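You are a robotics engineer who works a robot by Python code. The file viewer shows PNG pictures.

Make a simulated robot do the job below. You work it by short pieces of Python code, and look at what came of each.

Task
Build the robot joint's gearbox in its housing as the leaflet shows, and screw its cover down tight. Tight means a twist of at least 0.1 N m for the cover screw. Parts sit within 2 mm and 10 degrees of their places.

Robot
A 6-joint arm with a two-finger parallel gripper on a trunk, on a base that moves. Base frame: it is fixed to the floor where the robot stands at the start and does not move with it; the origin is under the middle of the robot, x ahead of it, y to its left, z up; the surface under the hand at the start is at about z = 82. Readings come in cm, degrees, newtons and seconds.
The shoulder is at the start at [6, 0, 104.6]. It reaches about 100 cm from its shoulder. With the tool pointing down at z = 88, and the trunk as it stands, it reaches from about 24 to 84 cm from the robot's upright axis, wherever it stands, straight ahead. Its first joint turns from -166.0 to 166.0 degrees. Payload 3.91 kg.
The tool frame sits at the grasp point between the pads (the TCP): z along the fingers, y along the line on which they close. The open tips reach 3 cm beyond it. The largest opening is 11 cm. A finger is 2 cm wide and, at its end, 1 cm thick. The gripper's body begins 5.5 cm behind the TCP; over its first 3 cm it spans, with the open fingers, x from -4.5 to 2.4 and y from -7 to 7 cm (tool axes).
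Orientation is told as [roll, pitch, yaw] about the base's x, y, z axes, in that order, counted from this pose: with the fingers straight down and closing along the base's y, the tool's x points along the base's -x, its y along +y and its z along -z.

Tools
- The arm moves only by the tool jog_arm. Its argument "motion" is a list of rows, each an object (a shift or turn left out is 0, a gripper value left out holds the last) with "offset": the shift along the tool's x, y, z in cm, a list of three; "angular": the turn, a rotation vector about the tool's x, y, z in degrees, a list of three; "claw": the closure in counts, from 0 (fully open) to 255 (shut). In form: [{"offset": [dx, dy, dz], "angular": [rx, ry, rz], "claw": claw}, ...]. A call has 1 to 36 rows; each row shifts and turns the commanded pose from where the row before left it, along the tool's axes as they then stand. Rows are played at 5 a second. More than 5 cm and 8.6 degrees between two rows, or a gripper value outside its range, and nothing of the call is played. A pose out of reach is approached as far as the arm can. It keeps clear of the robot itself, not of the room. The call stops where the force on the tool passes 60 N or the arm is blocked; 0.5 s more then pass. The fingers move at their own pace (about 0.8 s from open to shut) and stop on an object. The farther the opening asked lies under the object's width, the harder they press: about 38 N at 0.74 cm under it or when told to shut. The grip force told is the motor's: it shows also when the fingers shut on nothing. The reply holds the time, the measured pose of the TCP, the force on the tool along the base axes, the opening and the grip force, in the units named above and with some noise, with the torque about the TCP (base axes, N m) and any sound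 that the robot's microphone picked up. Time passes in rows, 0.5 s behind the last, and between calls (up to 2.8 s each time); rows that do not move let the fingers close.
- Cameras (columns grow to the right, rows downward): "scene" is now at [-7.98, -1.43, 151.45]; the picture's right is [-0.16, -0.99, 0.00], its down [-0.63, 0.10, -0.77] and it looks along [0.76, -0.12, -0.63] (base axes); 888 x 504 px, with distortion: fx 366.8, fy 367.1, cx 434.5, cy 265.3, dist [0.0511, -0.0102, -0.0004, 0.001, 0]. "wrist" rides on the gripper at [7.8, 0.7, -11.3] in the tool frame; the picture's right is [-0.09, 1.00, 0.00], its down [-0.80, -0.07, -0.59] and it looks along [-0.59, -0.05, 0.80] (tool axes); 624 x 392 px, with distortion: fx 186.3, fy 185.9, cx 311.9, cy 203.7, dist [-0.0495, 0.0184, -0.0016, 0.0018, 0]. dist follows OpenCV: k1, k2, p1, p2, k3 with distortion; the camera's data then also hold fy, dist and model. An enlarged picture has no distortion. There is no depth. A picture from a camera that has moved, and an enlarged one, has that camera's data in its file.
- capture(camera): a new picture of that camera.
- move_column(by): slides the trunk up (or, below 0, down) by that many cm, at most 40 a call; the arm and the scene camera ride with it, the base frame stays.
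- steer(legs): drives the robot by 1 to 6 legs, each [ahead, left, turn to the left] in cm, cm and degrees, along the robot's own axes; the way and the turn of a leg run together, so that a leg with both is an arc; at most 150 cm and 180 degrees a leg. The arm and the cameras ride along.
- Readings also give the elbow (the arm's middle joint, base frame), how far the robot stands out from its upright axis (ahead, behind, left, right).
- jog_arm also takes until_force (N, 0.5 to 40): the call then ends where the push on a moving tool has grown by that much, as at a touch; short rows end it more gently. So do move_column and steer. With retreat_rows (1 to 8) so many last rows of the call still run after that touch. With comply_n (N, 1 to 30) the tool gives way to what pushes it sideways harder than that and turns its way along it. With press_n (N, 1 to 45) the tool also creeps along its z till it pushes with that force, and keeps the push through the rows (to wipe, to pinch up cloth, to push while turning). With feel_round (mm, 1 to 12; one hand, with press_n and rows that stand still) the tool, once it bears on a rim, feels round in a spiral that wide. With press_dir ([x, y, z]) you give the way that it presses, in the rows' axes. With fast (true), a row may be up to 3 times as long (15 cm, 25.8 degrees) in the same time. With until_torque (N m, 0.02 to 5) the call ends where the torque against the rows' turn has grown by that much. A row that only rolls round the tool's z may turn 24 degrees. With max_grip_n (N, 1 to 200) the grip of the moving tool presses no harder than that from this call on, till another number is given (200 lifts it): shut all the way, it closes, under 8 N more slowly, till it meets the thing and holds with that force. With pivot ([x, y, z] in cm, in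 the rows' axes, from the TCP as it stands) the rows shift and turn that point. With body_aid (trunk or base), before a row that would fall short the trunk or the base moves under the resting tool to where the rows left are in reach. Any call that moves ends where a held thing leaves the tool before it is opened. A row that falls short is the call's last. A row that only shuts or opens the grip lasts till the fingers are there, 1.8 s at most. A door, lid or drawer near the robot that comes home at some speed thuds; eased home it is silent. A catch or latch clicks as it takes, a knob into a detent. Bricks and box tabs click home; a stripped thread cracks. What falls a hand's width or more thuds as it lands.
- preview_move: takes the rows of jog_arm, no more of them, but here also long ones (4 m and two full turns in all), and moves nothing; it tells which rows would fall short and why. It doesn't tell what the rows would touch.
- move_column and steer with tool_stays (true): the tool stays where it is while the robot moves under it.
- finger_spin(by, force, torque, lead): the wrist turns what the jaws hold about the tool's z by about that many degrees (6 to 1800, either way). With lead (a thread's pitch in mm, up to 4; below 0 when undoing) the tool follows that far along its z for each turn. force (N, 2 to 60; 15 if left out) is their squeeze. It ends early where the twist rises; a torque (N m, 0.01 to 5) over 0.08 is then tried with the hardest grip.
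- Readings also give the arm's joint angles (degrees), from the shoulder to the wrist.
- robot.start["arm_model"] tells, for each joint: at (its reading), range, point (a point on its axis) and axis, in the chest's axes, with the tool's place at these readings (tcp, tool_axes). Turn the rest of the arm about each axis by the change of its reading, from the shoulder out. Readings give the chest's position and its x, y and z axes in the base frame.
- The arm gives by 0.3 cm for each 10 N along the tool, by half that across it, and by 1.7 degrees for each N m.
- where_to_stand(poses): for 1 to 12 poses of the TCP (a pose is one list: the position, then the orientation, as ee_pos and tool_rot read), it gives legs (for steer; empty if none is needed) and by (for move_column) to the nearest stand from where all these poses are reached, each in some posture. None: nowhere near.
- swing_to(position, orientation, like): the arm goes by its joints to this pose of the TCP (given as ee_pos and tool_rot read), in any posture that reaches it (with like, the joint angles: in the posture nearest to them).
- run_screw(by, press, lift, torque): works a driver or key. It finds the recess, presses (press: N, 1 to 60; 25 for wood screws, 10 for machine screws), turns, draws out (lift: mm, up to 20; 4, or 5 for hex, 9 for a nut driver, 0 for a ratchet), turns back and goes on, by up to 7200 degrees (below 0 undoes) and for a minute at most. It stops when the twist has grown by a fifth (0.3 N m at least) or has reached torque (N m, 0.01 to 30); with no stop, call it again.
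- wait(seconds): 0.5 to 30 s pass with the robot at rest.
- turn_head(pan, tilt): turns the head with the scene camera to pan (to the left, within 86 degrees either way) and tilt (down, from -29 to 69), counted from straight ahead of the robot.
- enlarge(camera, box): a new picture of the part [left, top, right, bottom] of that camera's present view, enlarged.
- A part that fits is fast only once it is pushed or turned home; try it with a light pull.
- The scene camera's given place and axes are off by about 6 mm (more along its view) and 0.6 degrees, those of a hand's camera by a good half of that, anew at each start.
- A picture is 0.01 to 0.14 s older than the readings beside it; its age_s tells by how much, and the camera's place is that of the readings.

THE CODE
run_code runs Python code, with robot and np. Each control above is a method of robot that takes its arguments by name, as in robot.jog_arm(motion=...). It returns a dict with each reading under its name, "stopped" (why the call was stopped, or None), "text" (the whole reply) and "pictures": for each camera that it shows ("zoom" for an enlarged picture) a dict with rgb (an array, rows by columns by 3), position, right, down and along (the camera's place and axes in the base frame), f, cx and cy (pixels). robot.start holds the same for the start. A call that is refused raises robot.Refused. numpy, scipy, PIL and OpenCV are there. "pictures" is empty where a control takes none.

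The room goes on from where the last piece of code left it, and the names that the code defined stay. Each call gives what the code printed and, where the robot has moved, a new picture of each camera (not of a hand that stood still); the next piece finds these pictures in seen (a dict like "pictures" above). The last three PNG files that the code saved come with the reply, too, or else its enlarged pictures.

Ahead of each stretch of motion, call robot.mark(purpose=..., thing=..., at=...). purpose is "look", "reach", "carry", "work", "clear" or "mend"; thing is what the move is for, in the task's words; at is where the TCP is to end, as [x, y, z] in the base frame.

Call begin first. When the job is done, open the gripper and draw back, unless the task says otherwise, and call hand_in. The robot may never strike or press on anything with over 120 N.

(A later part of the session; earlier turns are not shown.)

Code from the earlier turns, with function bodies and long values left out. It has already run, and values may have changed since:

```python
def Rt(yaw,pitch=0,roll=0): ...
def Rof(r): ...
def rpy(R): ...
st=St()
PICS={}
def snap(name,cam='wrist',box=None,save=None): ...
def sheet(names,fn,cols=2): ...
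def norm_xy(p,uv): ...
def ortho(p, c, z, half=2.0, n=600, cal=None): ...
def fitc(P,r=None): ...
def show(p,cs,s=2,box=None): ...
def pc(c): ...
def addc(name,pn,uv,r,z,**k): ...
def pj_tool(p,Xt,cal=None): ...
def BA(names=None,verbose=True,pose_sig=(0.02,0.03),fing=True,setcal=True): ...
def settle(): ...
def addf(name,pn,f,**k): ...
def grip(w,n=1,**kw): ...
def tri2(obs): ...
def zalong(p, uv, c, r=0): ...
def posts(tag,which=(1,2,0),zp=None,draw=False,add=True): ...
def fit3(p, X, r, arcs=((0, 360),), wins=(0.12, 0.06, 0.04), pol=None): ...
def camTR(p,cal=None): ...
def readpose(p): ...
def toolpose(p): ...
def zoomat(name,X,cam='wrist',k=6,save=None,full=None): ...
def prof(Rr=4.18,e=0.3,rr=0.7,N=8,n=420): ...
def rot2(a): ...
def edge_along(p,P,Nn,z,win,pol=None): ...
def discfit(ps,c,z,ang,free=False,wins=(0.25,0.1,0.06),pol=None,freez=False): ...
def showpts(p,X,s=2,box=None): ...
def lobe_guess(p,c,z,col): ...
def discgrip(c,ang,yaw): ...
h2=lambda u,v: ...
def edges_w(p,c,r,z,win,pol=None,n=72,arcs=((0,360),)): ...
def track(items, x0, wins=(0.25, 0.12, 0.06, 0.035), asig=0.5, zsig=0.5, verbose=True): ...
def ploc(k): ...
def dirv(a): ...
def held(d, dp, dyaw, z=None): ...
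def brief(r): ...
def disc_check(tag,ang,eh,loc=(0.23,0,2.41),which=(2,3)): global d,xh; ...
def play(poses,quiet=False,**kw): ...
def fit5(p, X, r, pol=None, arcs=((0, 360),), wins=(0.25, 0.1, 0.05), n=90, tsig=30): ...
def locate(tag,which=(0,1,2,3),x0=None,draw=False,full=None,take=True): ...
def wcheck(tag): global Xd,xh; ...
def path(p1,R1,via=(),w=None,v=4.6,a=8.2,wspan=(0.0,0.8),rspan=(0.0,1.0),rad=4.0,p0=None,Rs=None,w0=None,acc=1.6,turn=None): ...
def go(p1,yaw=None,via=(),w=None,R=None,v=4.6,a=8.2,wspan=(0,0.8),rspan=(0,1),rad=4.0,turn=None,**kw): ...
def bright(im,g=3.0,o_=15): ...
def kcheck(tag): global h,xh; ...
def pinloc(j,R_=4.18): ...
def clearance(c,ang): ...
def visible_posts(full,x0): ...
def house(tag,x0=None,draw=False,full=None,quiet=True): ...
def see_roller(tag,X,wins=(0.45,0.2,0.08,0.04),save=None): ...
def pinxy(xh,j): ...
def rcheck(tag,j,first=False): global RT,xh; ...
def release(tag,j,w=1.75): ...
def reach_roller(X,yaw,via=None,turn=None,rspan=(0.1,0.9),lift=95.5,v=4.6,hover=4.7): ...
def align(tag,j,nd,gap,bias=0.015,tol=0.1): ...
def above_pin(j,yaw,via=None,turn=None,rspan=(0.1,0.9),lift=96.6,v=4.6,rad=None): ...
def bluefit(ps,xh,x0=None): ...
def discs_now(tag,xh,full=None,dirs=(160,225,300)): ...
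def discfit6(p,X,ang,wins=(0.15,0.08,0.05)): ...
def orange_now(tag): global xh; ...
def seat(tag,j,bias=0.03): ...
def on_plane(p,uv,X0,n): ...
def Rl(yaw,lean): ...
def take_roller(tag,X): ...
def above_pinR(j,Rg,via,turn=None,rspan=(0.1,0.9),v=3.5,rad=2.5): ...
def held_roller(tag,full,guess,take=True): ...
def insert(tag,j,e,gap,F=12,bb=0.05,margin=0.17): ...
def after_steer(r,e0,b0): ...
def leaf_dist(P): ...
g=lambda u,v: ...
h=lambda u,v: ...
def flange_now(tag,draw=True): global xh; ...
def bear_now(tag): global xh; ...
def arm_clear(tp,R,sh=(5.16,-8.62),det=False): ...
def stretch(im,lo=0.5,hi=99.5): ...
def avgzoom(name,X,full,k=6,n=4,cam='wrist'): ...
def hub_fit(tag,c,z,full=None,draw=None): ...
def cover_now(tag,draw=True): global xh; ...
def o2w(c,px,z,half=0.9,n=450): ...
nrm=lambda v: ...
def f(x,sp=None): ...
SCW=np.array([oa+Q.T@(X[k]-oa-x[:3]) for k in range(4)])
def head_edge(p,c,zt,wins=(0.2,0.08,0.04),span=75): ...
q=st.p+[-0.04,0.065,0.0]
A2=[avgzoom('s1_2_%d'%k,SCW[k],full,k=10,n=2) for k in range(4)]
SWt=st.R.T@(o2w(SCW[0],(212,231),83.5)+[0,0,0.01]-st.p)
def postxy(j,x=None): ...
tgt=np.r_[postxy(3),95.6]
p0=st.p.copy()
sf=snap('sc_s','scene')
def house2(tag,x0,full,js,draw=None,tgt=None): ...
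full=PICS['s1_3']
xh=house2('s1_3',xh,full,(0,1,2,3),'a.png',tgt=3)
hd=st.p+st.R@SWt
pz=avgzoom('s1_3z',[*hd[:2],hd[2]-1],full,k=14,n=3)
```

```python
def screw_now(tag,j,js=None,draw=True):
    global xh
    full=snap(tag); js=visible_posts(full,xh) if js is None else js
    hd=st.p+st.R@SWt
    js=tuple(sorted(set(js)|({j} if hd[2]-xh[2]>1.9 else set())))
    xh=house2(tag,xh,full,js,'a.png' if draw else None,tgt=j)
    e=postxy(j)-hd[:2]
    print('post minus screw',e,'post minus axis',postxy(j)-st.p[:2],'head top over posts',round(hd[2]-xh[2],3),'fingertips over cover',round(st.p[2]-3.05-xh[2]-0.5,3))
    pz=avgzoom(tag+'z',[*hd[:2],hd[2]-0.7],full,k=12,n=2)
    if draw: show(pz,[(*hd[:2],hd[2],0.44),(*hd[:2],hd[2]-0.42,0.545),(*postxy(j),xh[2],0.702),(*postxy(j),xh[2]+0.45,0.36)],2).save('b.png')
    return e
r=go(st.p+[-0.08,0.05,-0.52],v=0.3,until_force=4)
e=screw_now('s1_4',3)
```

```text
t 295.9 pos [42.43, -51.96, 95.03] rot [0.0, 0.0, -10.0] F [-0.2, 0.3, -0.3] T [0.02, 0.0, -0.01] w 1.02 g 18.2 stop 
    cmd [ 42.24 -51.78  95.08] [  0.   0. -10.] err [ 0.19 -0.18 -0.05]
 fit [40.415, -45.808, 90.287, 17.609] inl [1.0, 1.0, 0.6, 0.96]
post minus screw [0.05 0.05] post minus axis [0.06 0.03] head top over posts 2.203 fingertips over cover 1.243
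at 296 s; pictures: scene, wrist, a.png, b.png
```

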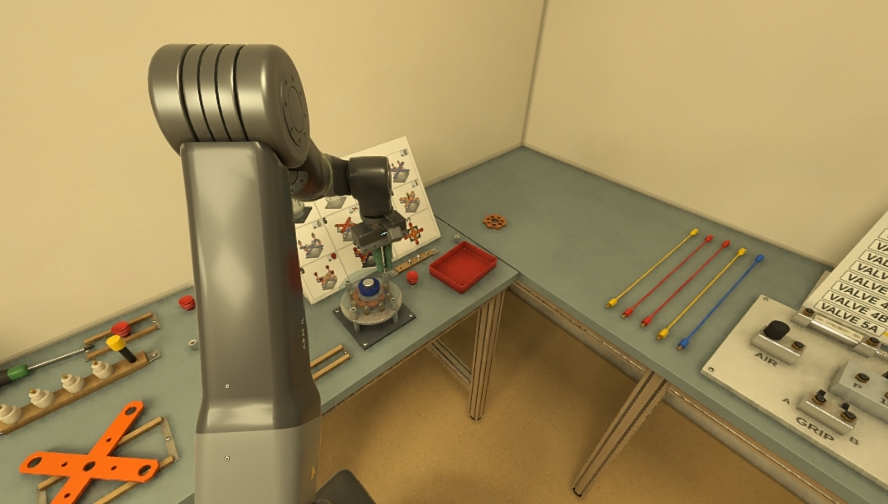

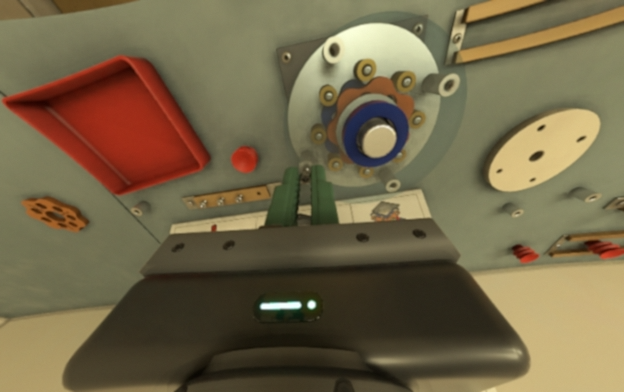

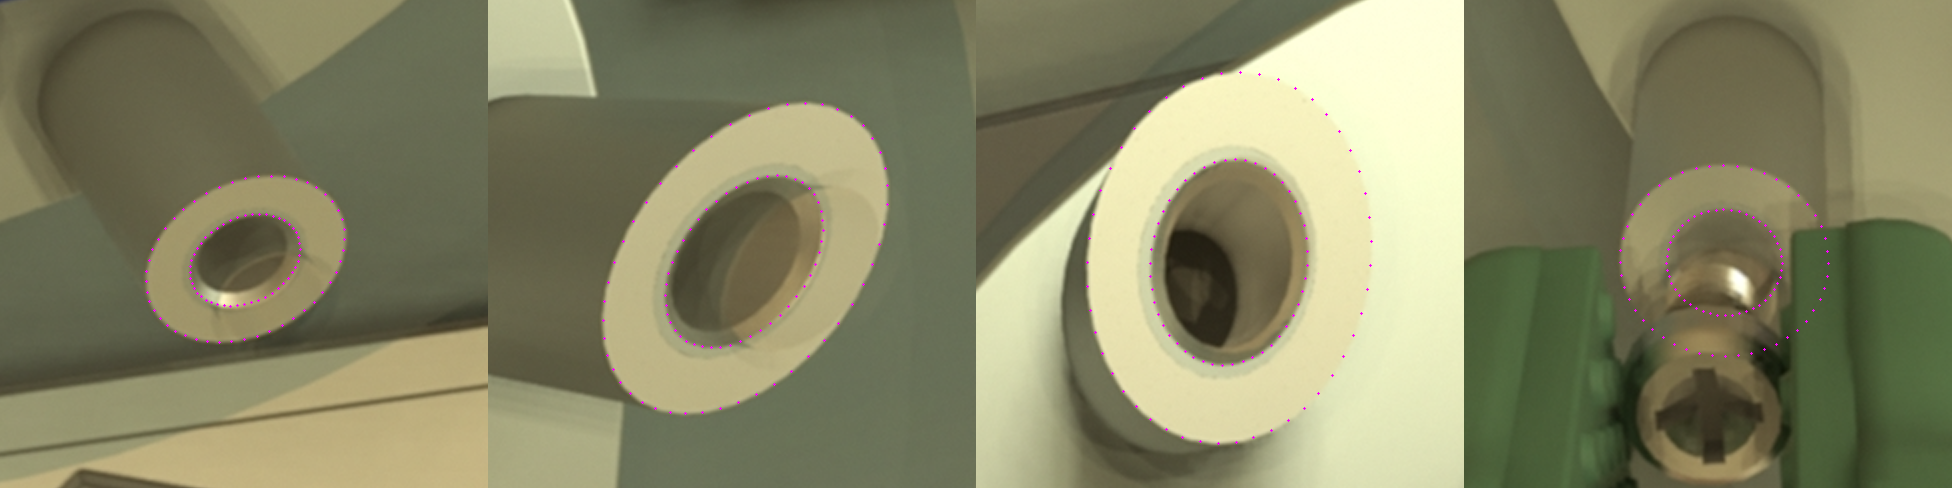

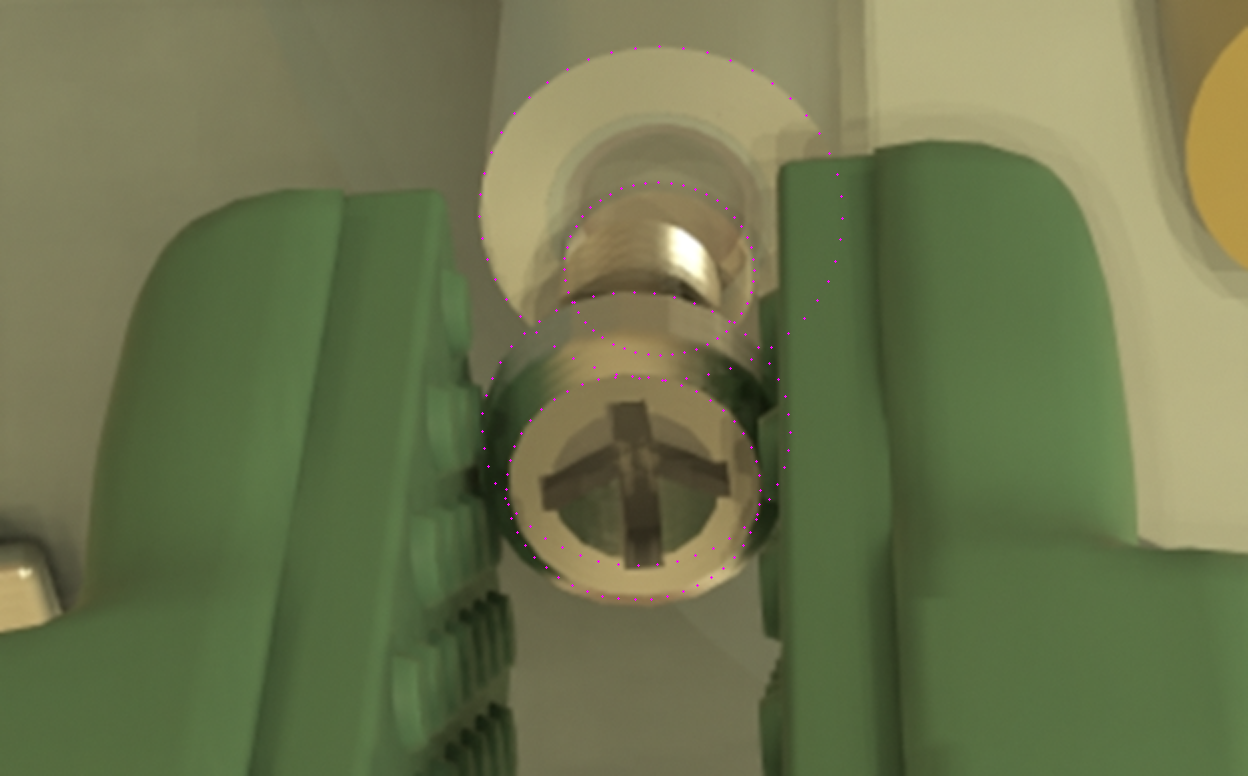

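```python
p0=st.p.copy()
r=go(p0+[0.02,0.035,-1.0],via=[p0+[0.02,0.035,-0.12]],rad=0.05,v=0.15,until_force=3)
e=screw_now('s1_5',3)
sf=snap('sc_s','scene'); zoomat('sc_s1',[*tgt[:2],91.5],'scene',k=25,full=sf,save='c.png');
```

```text
t 297.6 pos [42.43, -51.91, 94.35] rot [0.0, 0.0, -10.0] F [-0.9, -0.5, 0.1] T [0.0, 0.03, 0.01] w 1.02 g 17.7 stop stopped in row 6: the force on the tool changed by as much as was asked; the commanded pose now lies on the row's line, as far along as the tool got
    cmd [ 42.26 -51.75  94.35] [  0.   0. -10.] err [ 0.17 -0.16  0.  ]
 fit [40.411, -45.833, 90.202, 17.614] inl [1.0, 1.0, 0.61]
post minus screw [ 0.02 -0.01] post minus axis [ 0.04 -0.03] head top over posts 1.558 fingertips over cover 0.598
at 298 s; pictures: scene, wrist, a.png, b.png, c.png
```

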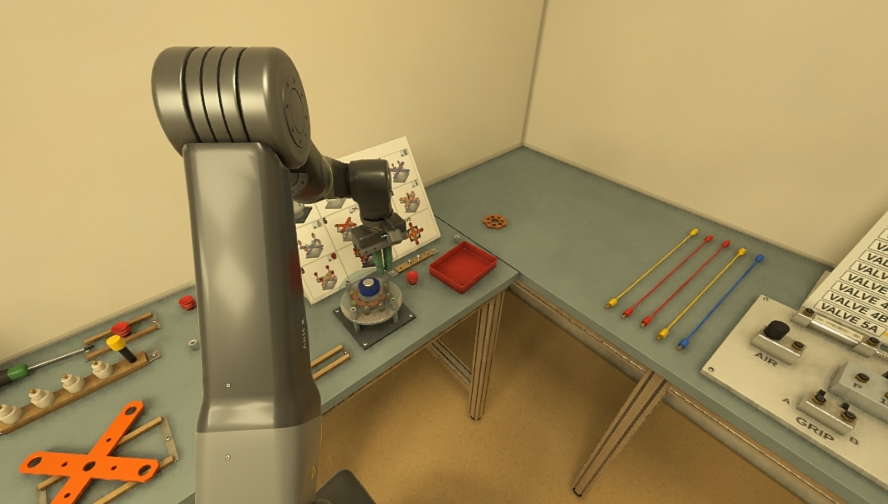

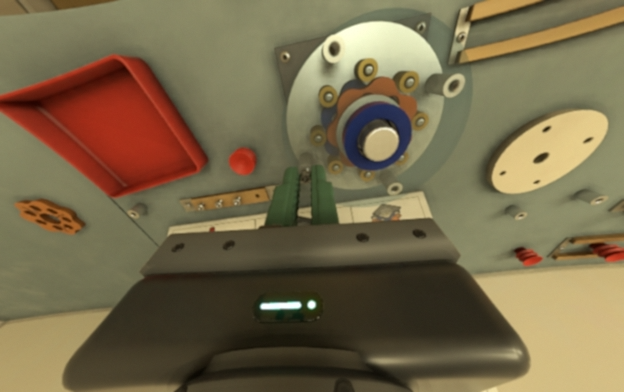

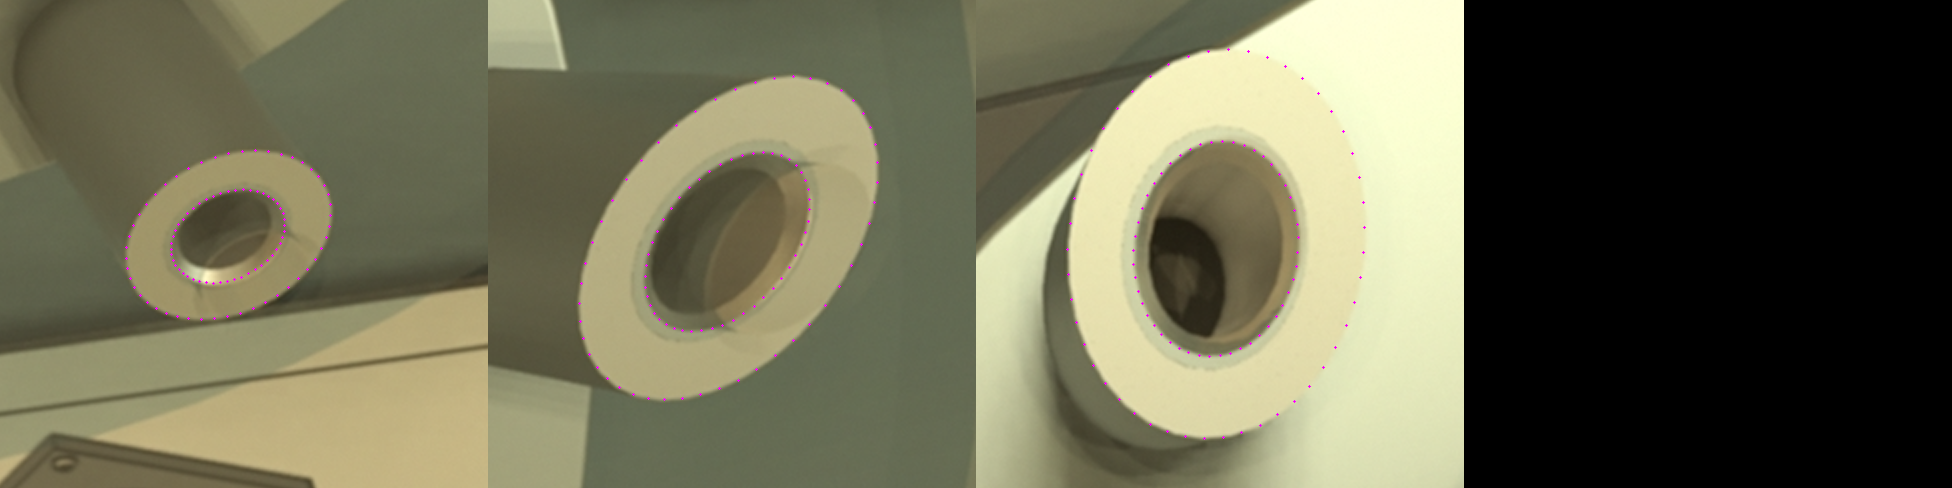

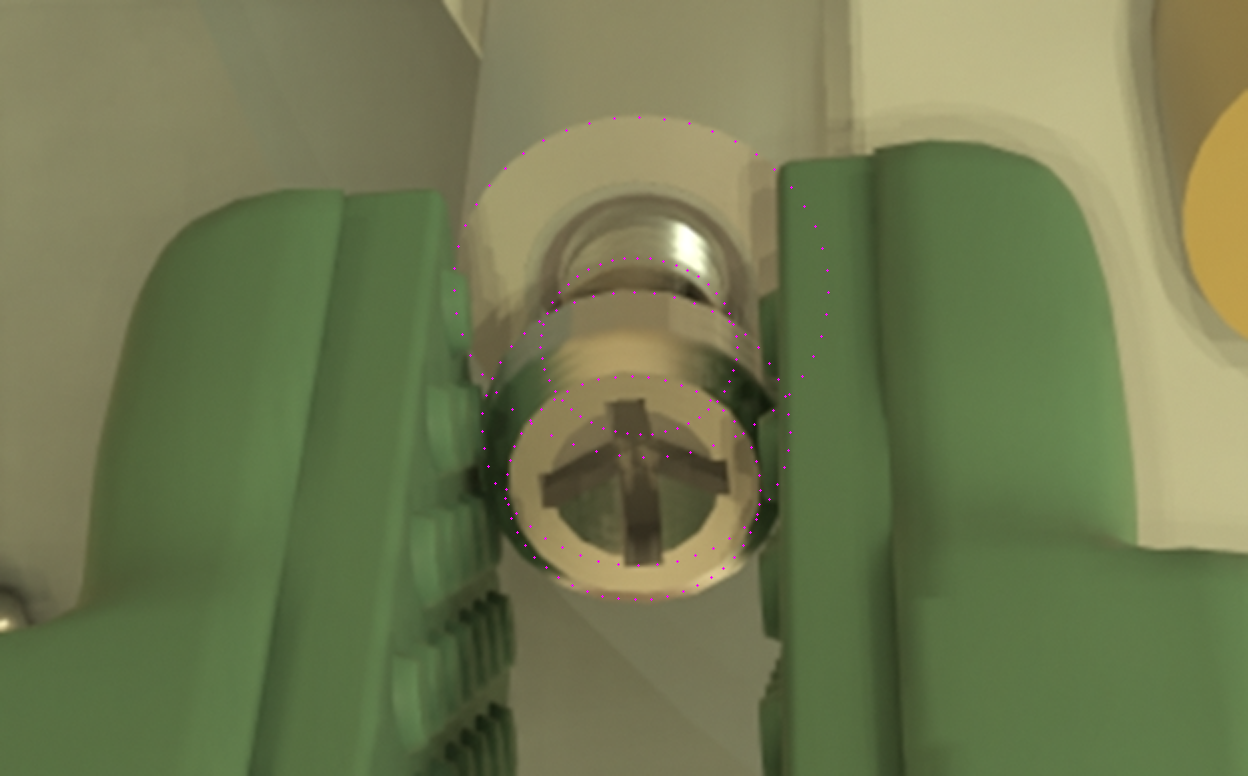

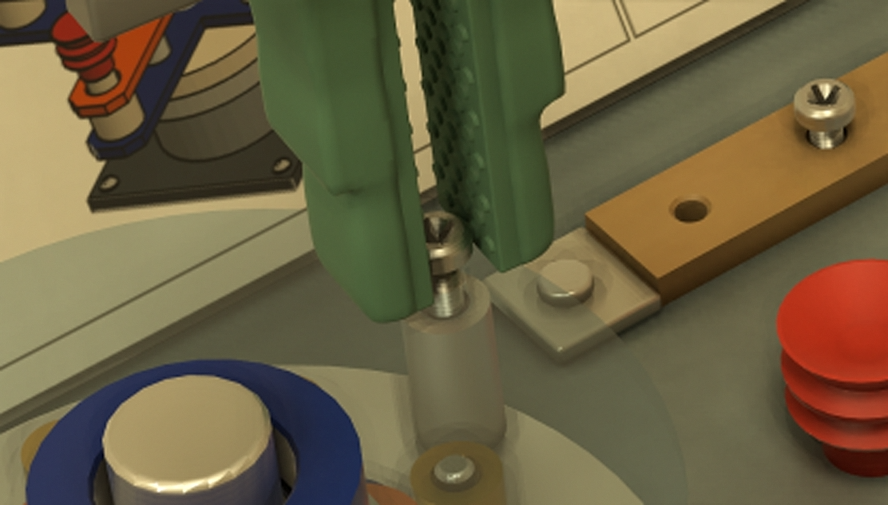

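```python
robot.mark(purpose='work',thing='cover screw',at=[float(st.p[0]),float(st.p[1]),float(st.p[2]-0.2)])
def spin(by,**kw):
    r=robot.finger_spin(by=by,**kw)
    st.r=r; st.p=np.array(r['ee_pos'],float); st.R=Rof(r); st.w=r['width']
    brief(r); return r
xh_meas=xh+np.r_[np.array(st.r['ee_pos'])-st.p,0]
r=spin(720,lead=1.0,force=15)
print(r['text'])
xh=xh_meas.copy()
e=screw_now('s1_6',3)
sf=snap('sc_s','scene'); zoomat('sc_s1',[*tgt[:2],91.5],'scene',k=25,full=sf,save='c.png');
```

```text
t 333.6 pos [42.4, -51.84, 94.3] rot [0.3, 0.3, 169.7] F [0.0, 1.1, -0.2] T [0.01, -0.01, 0.0] w 1.78 g 0.0 stop 
    mean force: [0.14, 0.27, 0.0] | fingers rolled: 720.0 | strokes: 5
time_s: 333.6
ee_pos: [42.4, -51.84, 94.3]
tool_rot: [0.3, 0.3, 169.7]
ft_force: [0.0, 1.1, -0.2]
mean force: [0.14, 0.27, 0.0]
torque: [0.01, -0.01, 0.0]
width: 1.78
gripper_force: 0.0
joint angles: [42.6, 46.7, 0.0, 74.3, -0.1, 58.6, 147.8]
elbow: [25.89, -27.57, 137.59]
trunk travel left (down, up): [-46.1, 7.9]
robot x, y, heading: [-0.83, -8.59, -0.2]
stands out: [53.3, 28.0, 28.0, 49.0]
chest position: [-0.53, -8.92, 104.51]
chest axes: [[1.0, 0.0001, -0.0009], [-0.0001, 1.0, 0.0015], [0.0009, -0.0015, 1.0]]
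head pan, tilt: [-45.0, 41.9]
fingers rolled: 720.0
strokes: 5
 fit [40.433, -45.893, 90.331, 17.614] inl [1.0]
post minus screw [-0.07 -0.01] post minus axis [-0.08 -0.  ] head top over posts 1.378 fingertips over cover 0.419
at 334 s; pictures: scene, wrist, a.png, b.png, c.png
```

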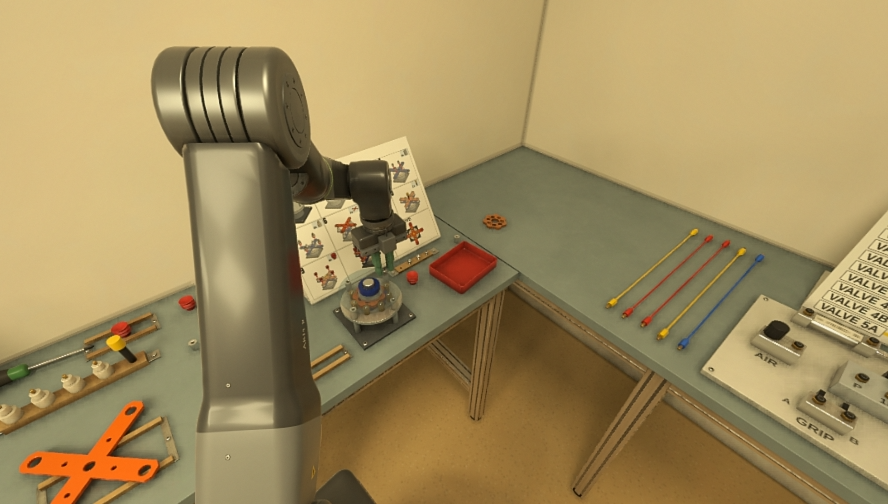

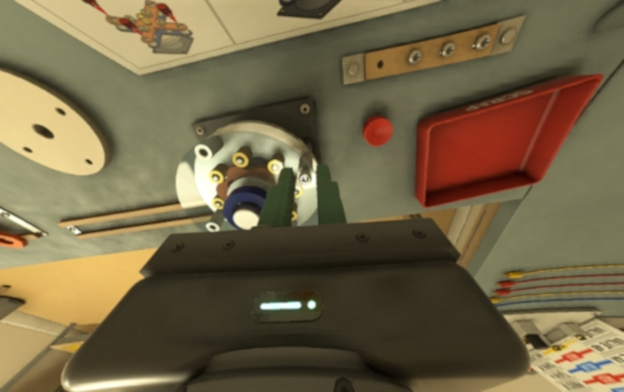

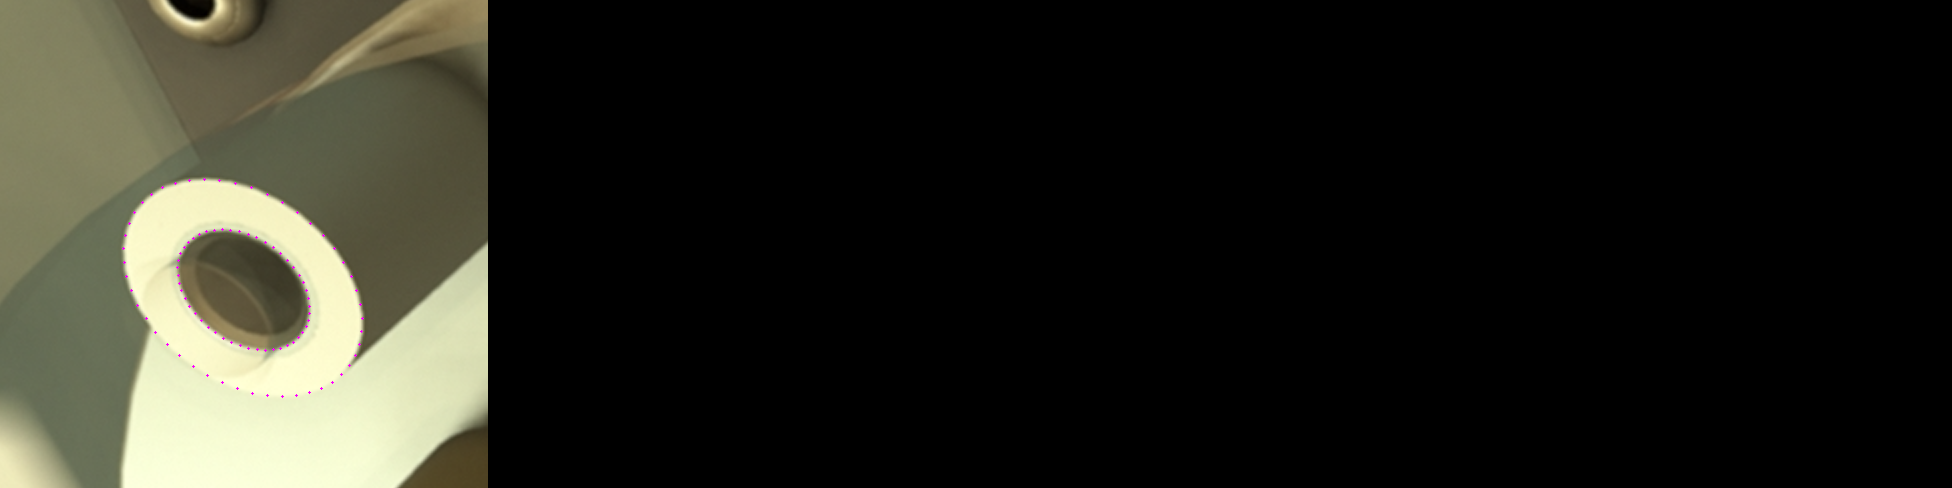

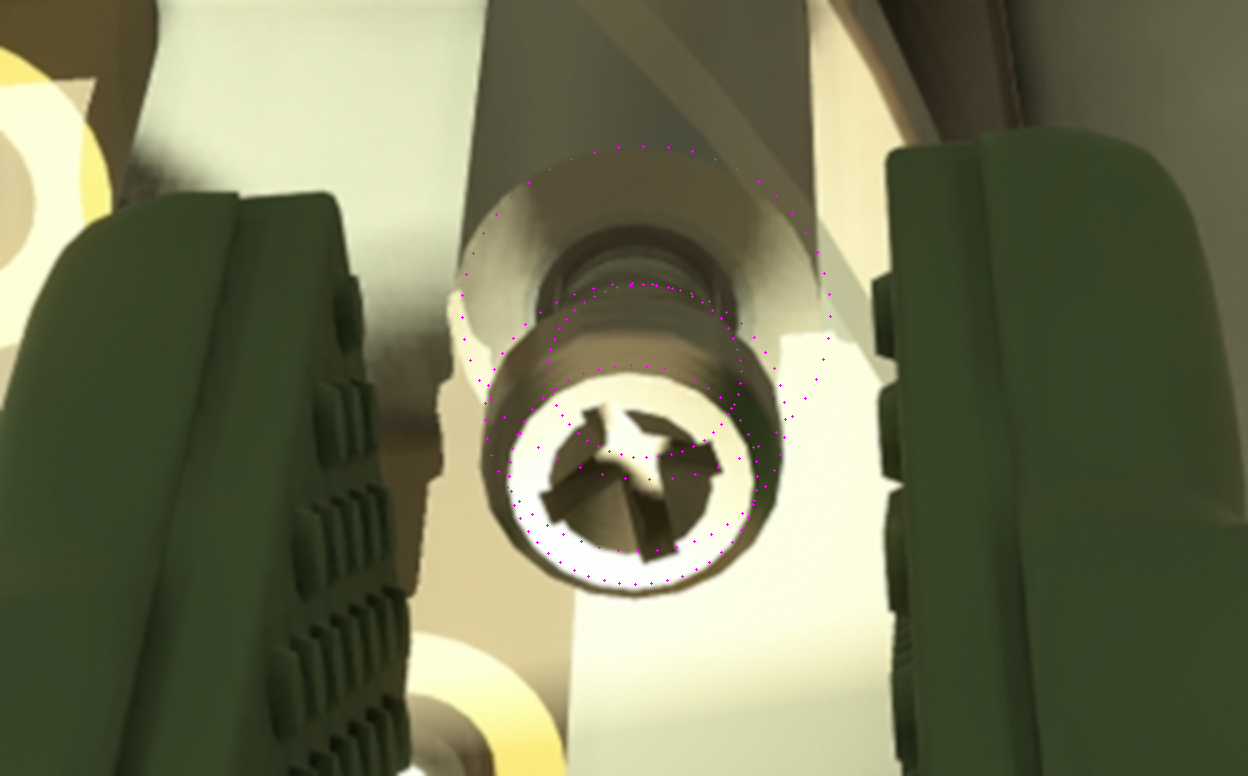

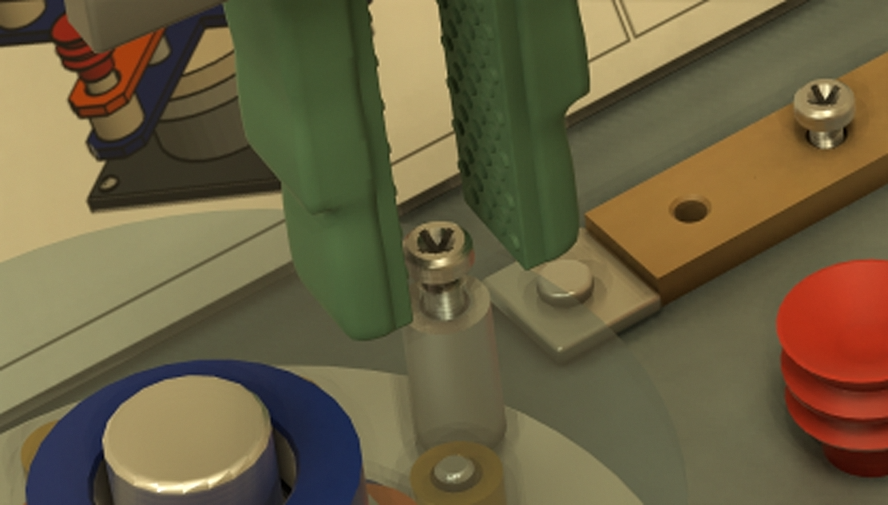

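```python
st.p=np.array([42.26,-51.75,94.15]); st.R=Rt(169.7)
SCW=np.array([[48.07,-61.02,83.52]])+np.array([np.r_[3.0*k*dirv(-94.9),0] for k in range(4)])
def to_rack(k,up=97.0):
    p0=st.p.copy(); y0=rpy(st.R)[2]; y0=y0-360 if y0>135 else y0
    g=np.r_[SCW[k,:2],87.6]
    P=[(p0+[0,0,0.8],st.R.copy(),None)]
    mid=np.r_[g[:2]+[-1.5,2.0],up]
    P+=path(g,Rt(-5),via=[np.r_[p0[:2],up],mid,np.r_[g[:2],91.0]],p0=p0+[0,0,0.8],w=1.9,rad=2.5,v=3.5,rspan=(0.02,0.85),turn=-5-y0,a=8.4)
    return P
P=to_rack(1)
for q,Q,w in P: print(np.round(q,1),round(rpy(Q)[2]),[float(x) for x in arm_clear(q,Q)[:3]])
```

```text
[ 42.3 -51.8  95. ] 170 [16.6, 13.4, 12.3]
[ 42.3 -51.8  95.2] 170 [16.8, 13.6, 12.5]
[ 42.3 -51.8  95.7] 174 [17.0, 13.9, 12.7]
[ 42.4 -52.2  96.4] -178 [17.2, 13.9, 12.8]
[ 42.7 -52.8  96.8] -170 [17.1, 13.6, 12.6]
[ 43.  -53.6  97. ] -162 [16.8, 13.1, 12.5]
[ 43.3 -54.3  97. ] -153 [16.5, 12.6, 12.5]
[ 43.6 -55.   97. ] -145 [16.2, 12.2, 12.7]
[ 43.9 -55.8  97. ] -137 [15.8, 11.7, 13.0]
[ 44.1 -56.5  97. ] -129 [15.5, 11.3, 13.5]
[ 44.4 -57.3  97. ] -120 [15.2, 11.0, 14.1]
[ 44.7 -58.   97. ] -112 [14.8, 10.7, 14.9]
[ 45.  -58.8  97. ] -104 [14.5, 10.4, 15.8]
[ 45.3 -59.5  97. ] -96 [14.2, 10.2, 16.7]
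[ 45.6 -60.2  97. ] -87 [13.8, 10.0, 17.1]
[ 45.9 -61.   96.8] -79 [13.4, 9.8, 17.5]
[ 46.2 -61.6  96.4] -71 [12.9, 9.4, 17.8]
[ 46.5 -62.1  95.9] -62 [12.3, 9.0, 18.1]
[ 46.7 -62.5  95.3] -54 [11.8, 8.7, 18.3]
[ 46.9 -62.8  94.6] -46 [11.2, 8.5, 18.5]
[ 47.1 -63.1  93.8] -38 [10.7, 8.4, 18.6]
[ 47.3 -63.3  93.1] -29 [10.1, 8.3, 18.7]
[ 47.5 -63.5  92.3] -21 [9.6, 7.9, 18.7]
[ 47.6 -63.7  91.6] -13 [9.1, 7.7, 18.7]
[ 47.7 -63.8  90.8] -5 [8.6, 7.5, 18.5]
[ 47.8 -63.9  90. ] -5 [8.1, 7.0, 18.1]
[ 47.8 -64.   89.2] -5 [7.6, 6.6, 17.6]
[ 47.8 -64.   88.4] -5 [7.2, 6.1, 17.2]
[ 47.8 -64.   87.9] -5 [7.0, 5.9, 16.9]
[ 47.8 -64.   87.6] -5 [6.8, 5.7, 16.8]
at 334 s; pictures: none, as the robot has not moved
```

```python
robot.mark(purpose='reach',thing='cover screw',at=[*SCW[1,:2],86.1])
r=play(P,max_grip_n=200)
def rack_now(tag,k,left):
    # left: the screws still in the rack; their 3 cm pitch gives the height
    full=snap(tag); zt=83.52; ks=[]; ps=[]
    for j in left:
        p=avgzoom(tag+'_%d'%j,SCW[j],full,k=10,n=2); kk=head_edge(p,SCW[j,:2],zt,wins=(0.3,0.12,0.05,0.04),span=60); ks.append(kk); ps.append(p)
        print(j,kk['c']-SCW[j,:2],round(kk['inl'],2))
    sheet([show(p,[(*kk['c'],zt,0.44),kk],2,(190,70,434,314)) for p,kk in zip(ps,ks)],'a.png',4)
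    o_,_=camTR(ps[0]); s=1.0
    if len(left)>1: s=3.0*(left[-1]-left[0])/np.linalg.norm(ks[-1]['c']-ks[0]['c'])
    X=o_+(np.r_[ks[left.index(k)]['c'],zt]-o_)*s
    print('screw',X,'in tool',st.R.T@(X-st.p)); return X
X=rack_now('s2_0',1,[1,2,3])
```

```text
t 339.9 pos [48.02, -64.18, 87.78] rot [-0.2, -0.4, -5.3] F [0.9, -0.2, 0.3] T [-0.01, -0.01, 0.01] w 1.9 g 0.1 stop 
    cmd [ 47.81 -64.01  87.6 ] [ 0.  0. -5.] err [ 0.21 -0.17  0.18]
1 [-0.09  0.02] 1.0
2 [-0.07  0.07] 1.0
3 [-0.06  0.11] 1.0
screw [ 47.83 -64.01  83.3 ] in tool [-0.02  0.    4.3 ]
at 340 s; pictures: scene, wrist, a.png
```

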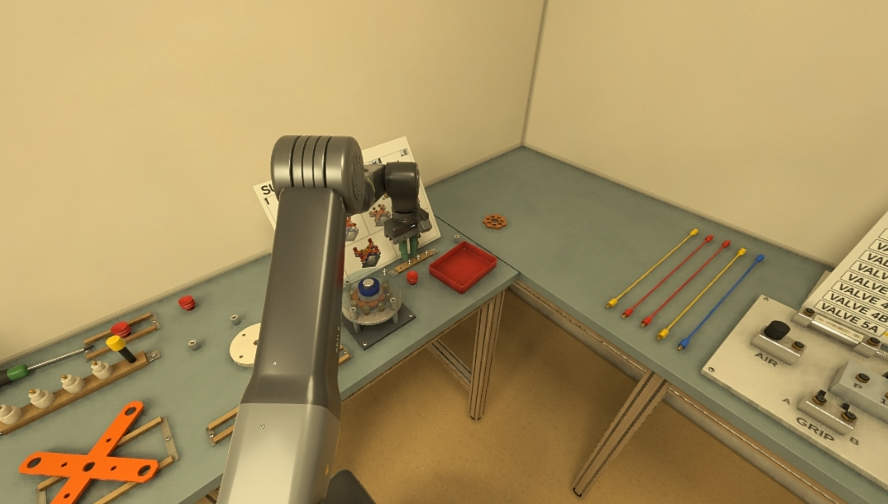

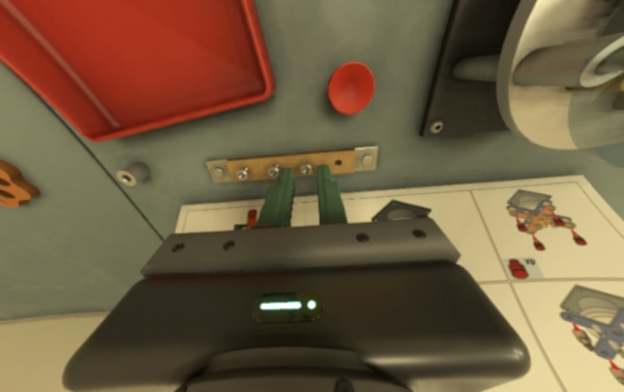

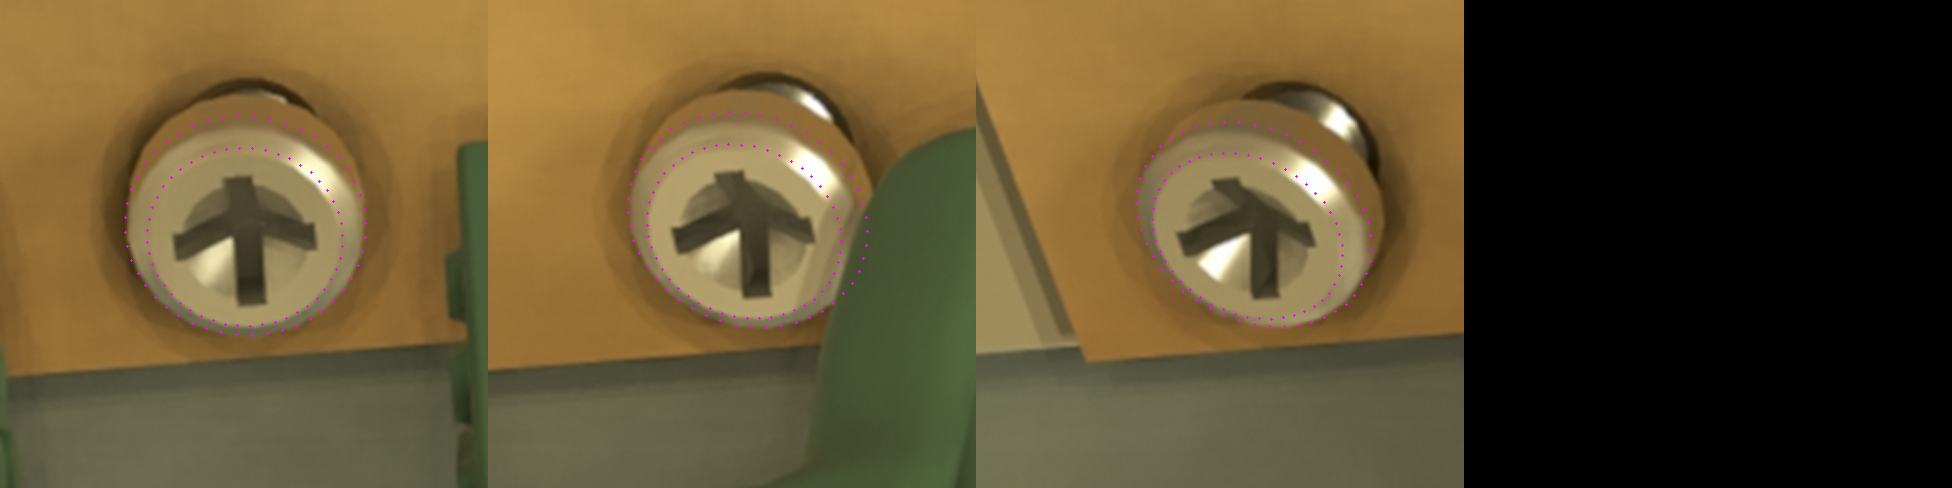

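```python
r=go([X[0]-0.01,X[1]+0.02,X[2]+0.02+2.62],v=0.7,until_force=4)
X=rack_now('s2_1',1,[1,3])
```

```text
t 341.1 pos [48.09, -64.09, 86.29] rot [-0.2, -0.4, -5.3] F [-0.6, -0.2, -0.5] T [0.02, 0.01, 0.0] w 1.9 g 0.0 stop 
    cmd [ 47.82 -63.99  85.94] [ 0.  0. -5.] err [ 0.27 -0.1   0.35]
1 [-0.22 -0.01] 0.97
3 [-0.19  0.16] 1.0
screw [ 47.81 -64.07  83.12] in tool [ 0.01 -0.09  2.81]
at 341 s; pictures: scene, wrist, a.png
```

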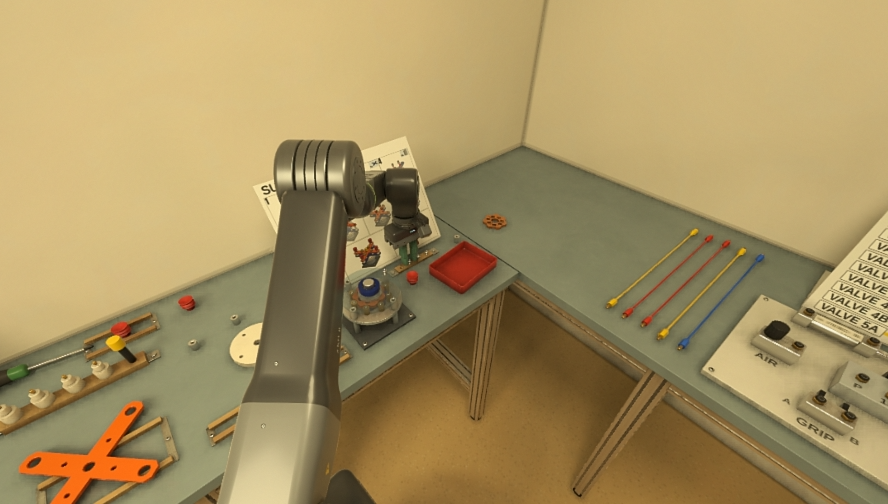

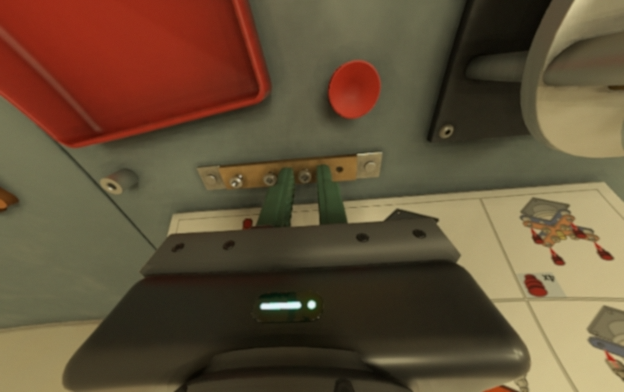

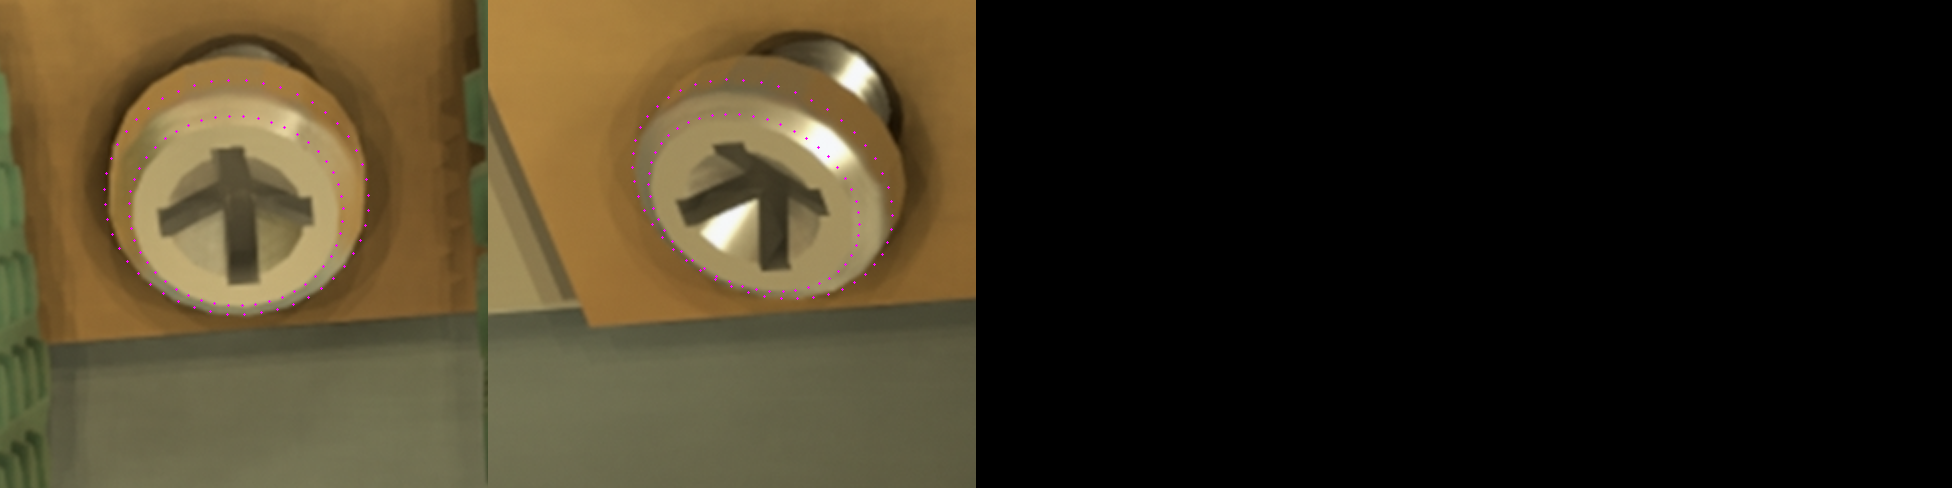

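```python
q=st.p+[0.0,-0.05,-0.16]
r=play([(q,st.R.copy(),1.9),(q,st.R.copy(),0.0)],max_grip_n=20)
X=rack_now('s2_2',2,[2,3])
full=PICS['s2_2']
Xs=X+np.r_[3*dirv(85.1),0]
pz=avgzoom('s2_2z',Xs,full,k=12,n=2)
ortho(pz,Xs,Xs[2],0.9,450).save('b.png'); print(Xs,st.R.T@(Xs-st.p))
```

```text
t 342.3 pos [48.06, -64.15, 86.19] rot [-0.2, -0.4, -5.3] F [0.5, -1.0, 0.4] T [-0.01, -0.04, 0.0] w 1.04 g 18.3 stop 
    cmd [ 47.82 -64.04  85.78] [ 0.  0. -5.] err [ 0.24 -0.11  0.41]
2 [-0.17  0.02] 1.0
3 [-0.16  0.08] 1.0
screw [ 47.55 -67.09  83.21] in tool [ 0.01 -3.06  2.56]
[ 47.81 -64.1   83.21] [ 0.01 -0.06  2.56]
at 342 s; pictures: scene, wrist, a.png, b.png
```

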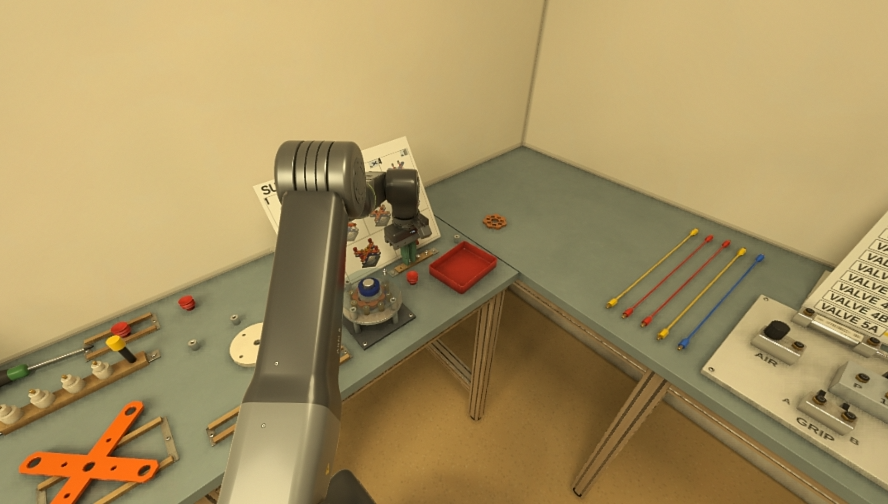

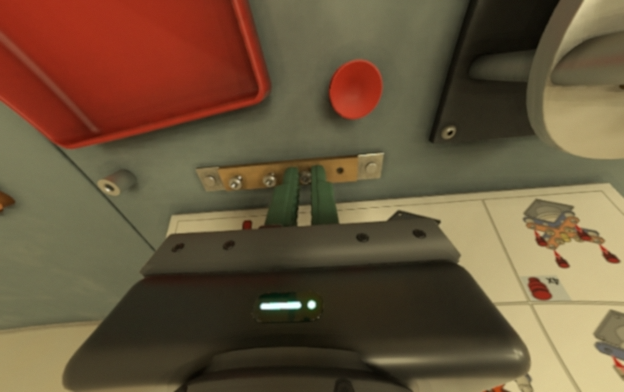

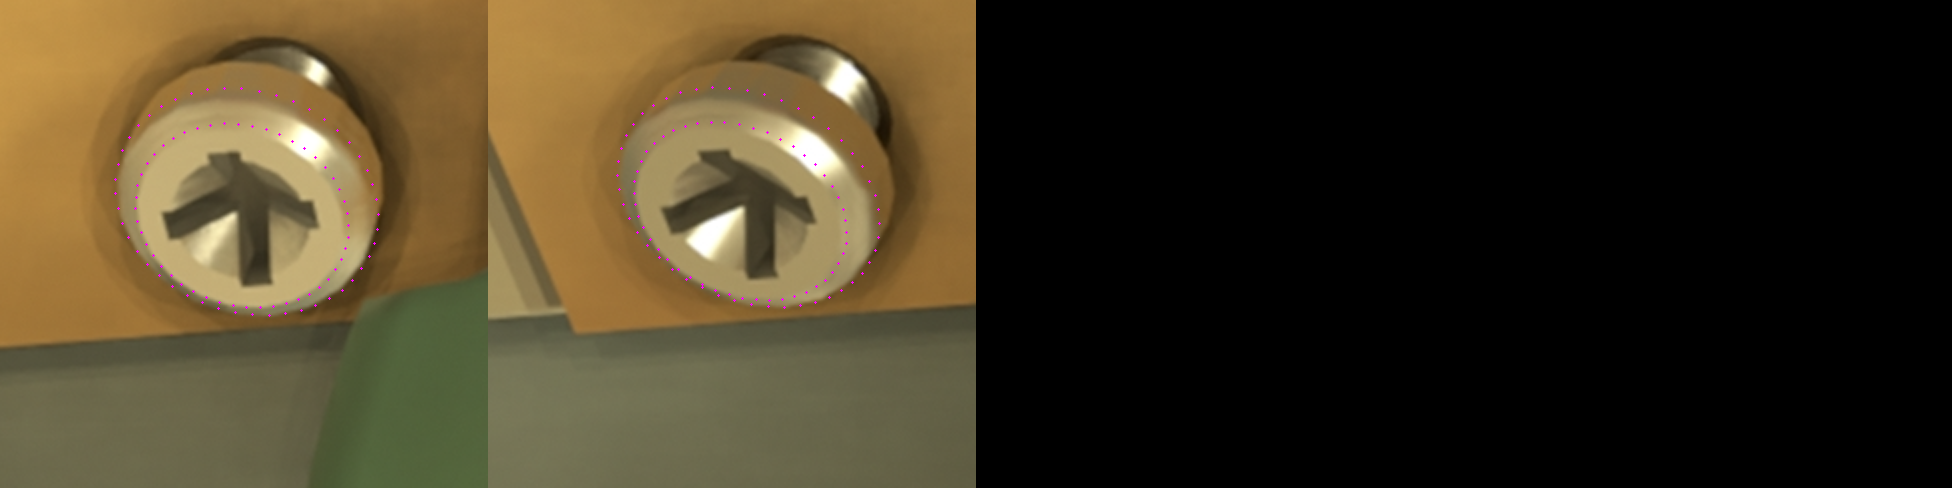

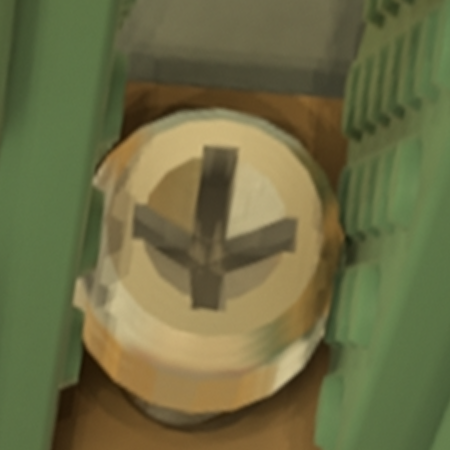

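```python
SWt=np.array([-0.015,-0.02,2.63])
xh=np.r_[40.42,-45.84,90.2,17.5]
def to_post(j,yaw,via,zh=95.45,top=99.0):
    tgt=np.r_[postxy(j),zh]; p0=st.p.copy()
    robot.mark(purpose='carry',thing='cover screw',at=[float(tgt[0]),float(tgt[1]),94.3])
    P=[(p0+[0,0,0.5],st.R.copy(),None)]+path(tgt,Rt(yaw),via=[p0+[0,0,7.0]]+via+[[*tgt[:2],top]],p0=p0+[0,0,0.5],rad=2.5,v=3.8,rspan=(0.15,0.85))
    return P
P=to_post(1,45,[[45.0,-58.0,99.2]])
print([np.round(q,1).tolist() for q,Q,w in P],min(min(arm_clear(q,Q)[:3]) for q,Q,w in P))
r=play(P)
e=screw_now('s2_3',1,js=(0,2))
sf=snap('sc_s','scene'); zoomat('sc_s1',[*postxy(1),91.5],'scene',k=20,full=sf,save='c.png');
```

```text
[[47.8, -64.0, 86.3], [47.8, -64.0, 87.5], [47.8, -64.0, 90.0], [47.4, -63.2, 93.5], [46.3, -60.8, 96.2], [45.2, -58.3, 98.5], [43.9, -54.9, 99.2], [42.6, -51.4, 99.1], [41.4, -47.9, 99.1], [40.2, -44.4, 99.0], [38.9, -41.0, 98.7], [38.5, -39.9, 96.7], [38.5, -39.9, 95.4]] 5.1
t 345.2 pos [38.68, -40.07, 95.58] rot [-0.4, -0.1, 44.8] F [0.2, 0.3, -0.4] T [0.02, 0.01, 0.02] w 1.04 g 18.3 stop 
    cmd [ 38.54 -39.89  95.45] [ 0.  0. 45.] err [ 0.14 -0.18  0.13]
 fit [40.503, -45.859, 90.238, 17.695] inl [0.93, 1.0, 1.0]
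post minus screw [ 0.04 -0.02] post minus axis [ 0.06 -0.03] head top over posts 2.582 fingertips over cover 1.662
at 345 s; pictures: scene, wrist, a.png, b.png, c.png
```

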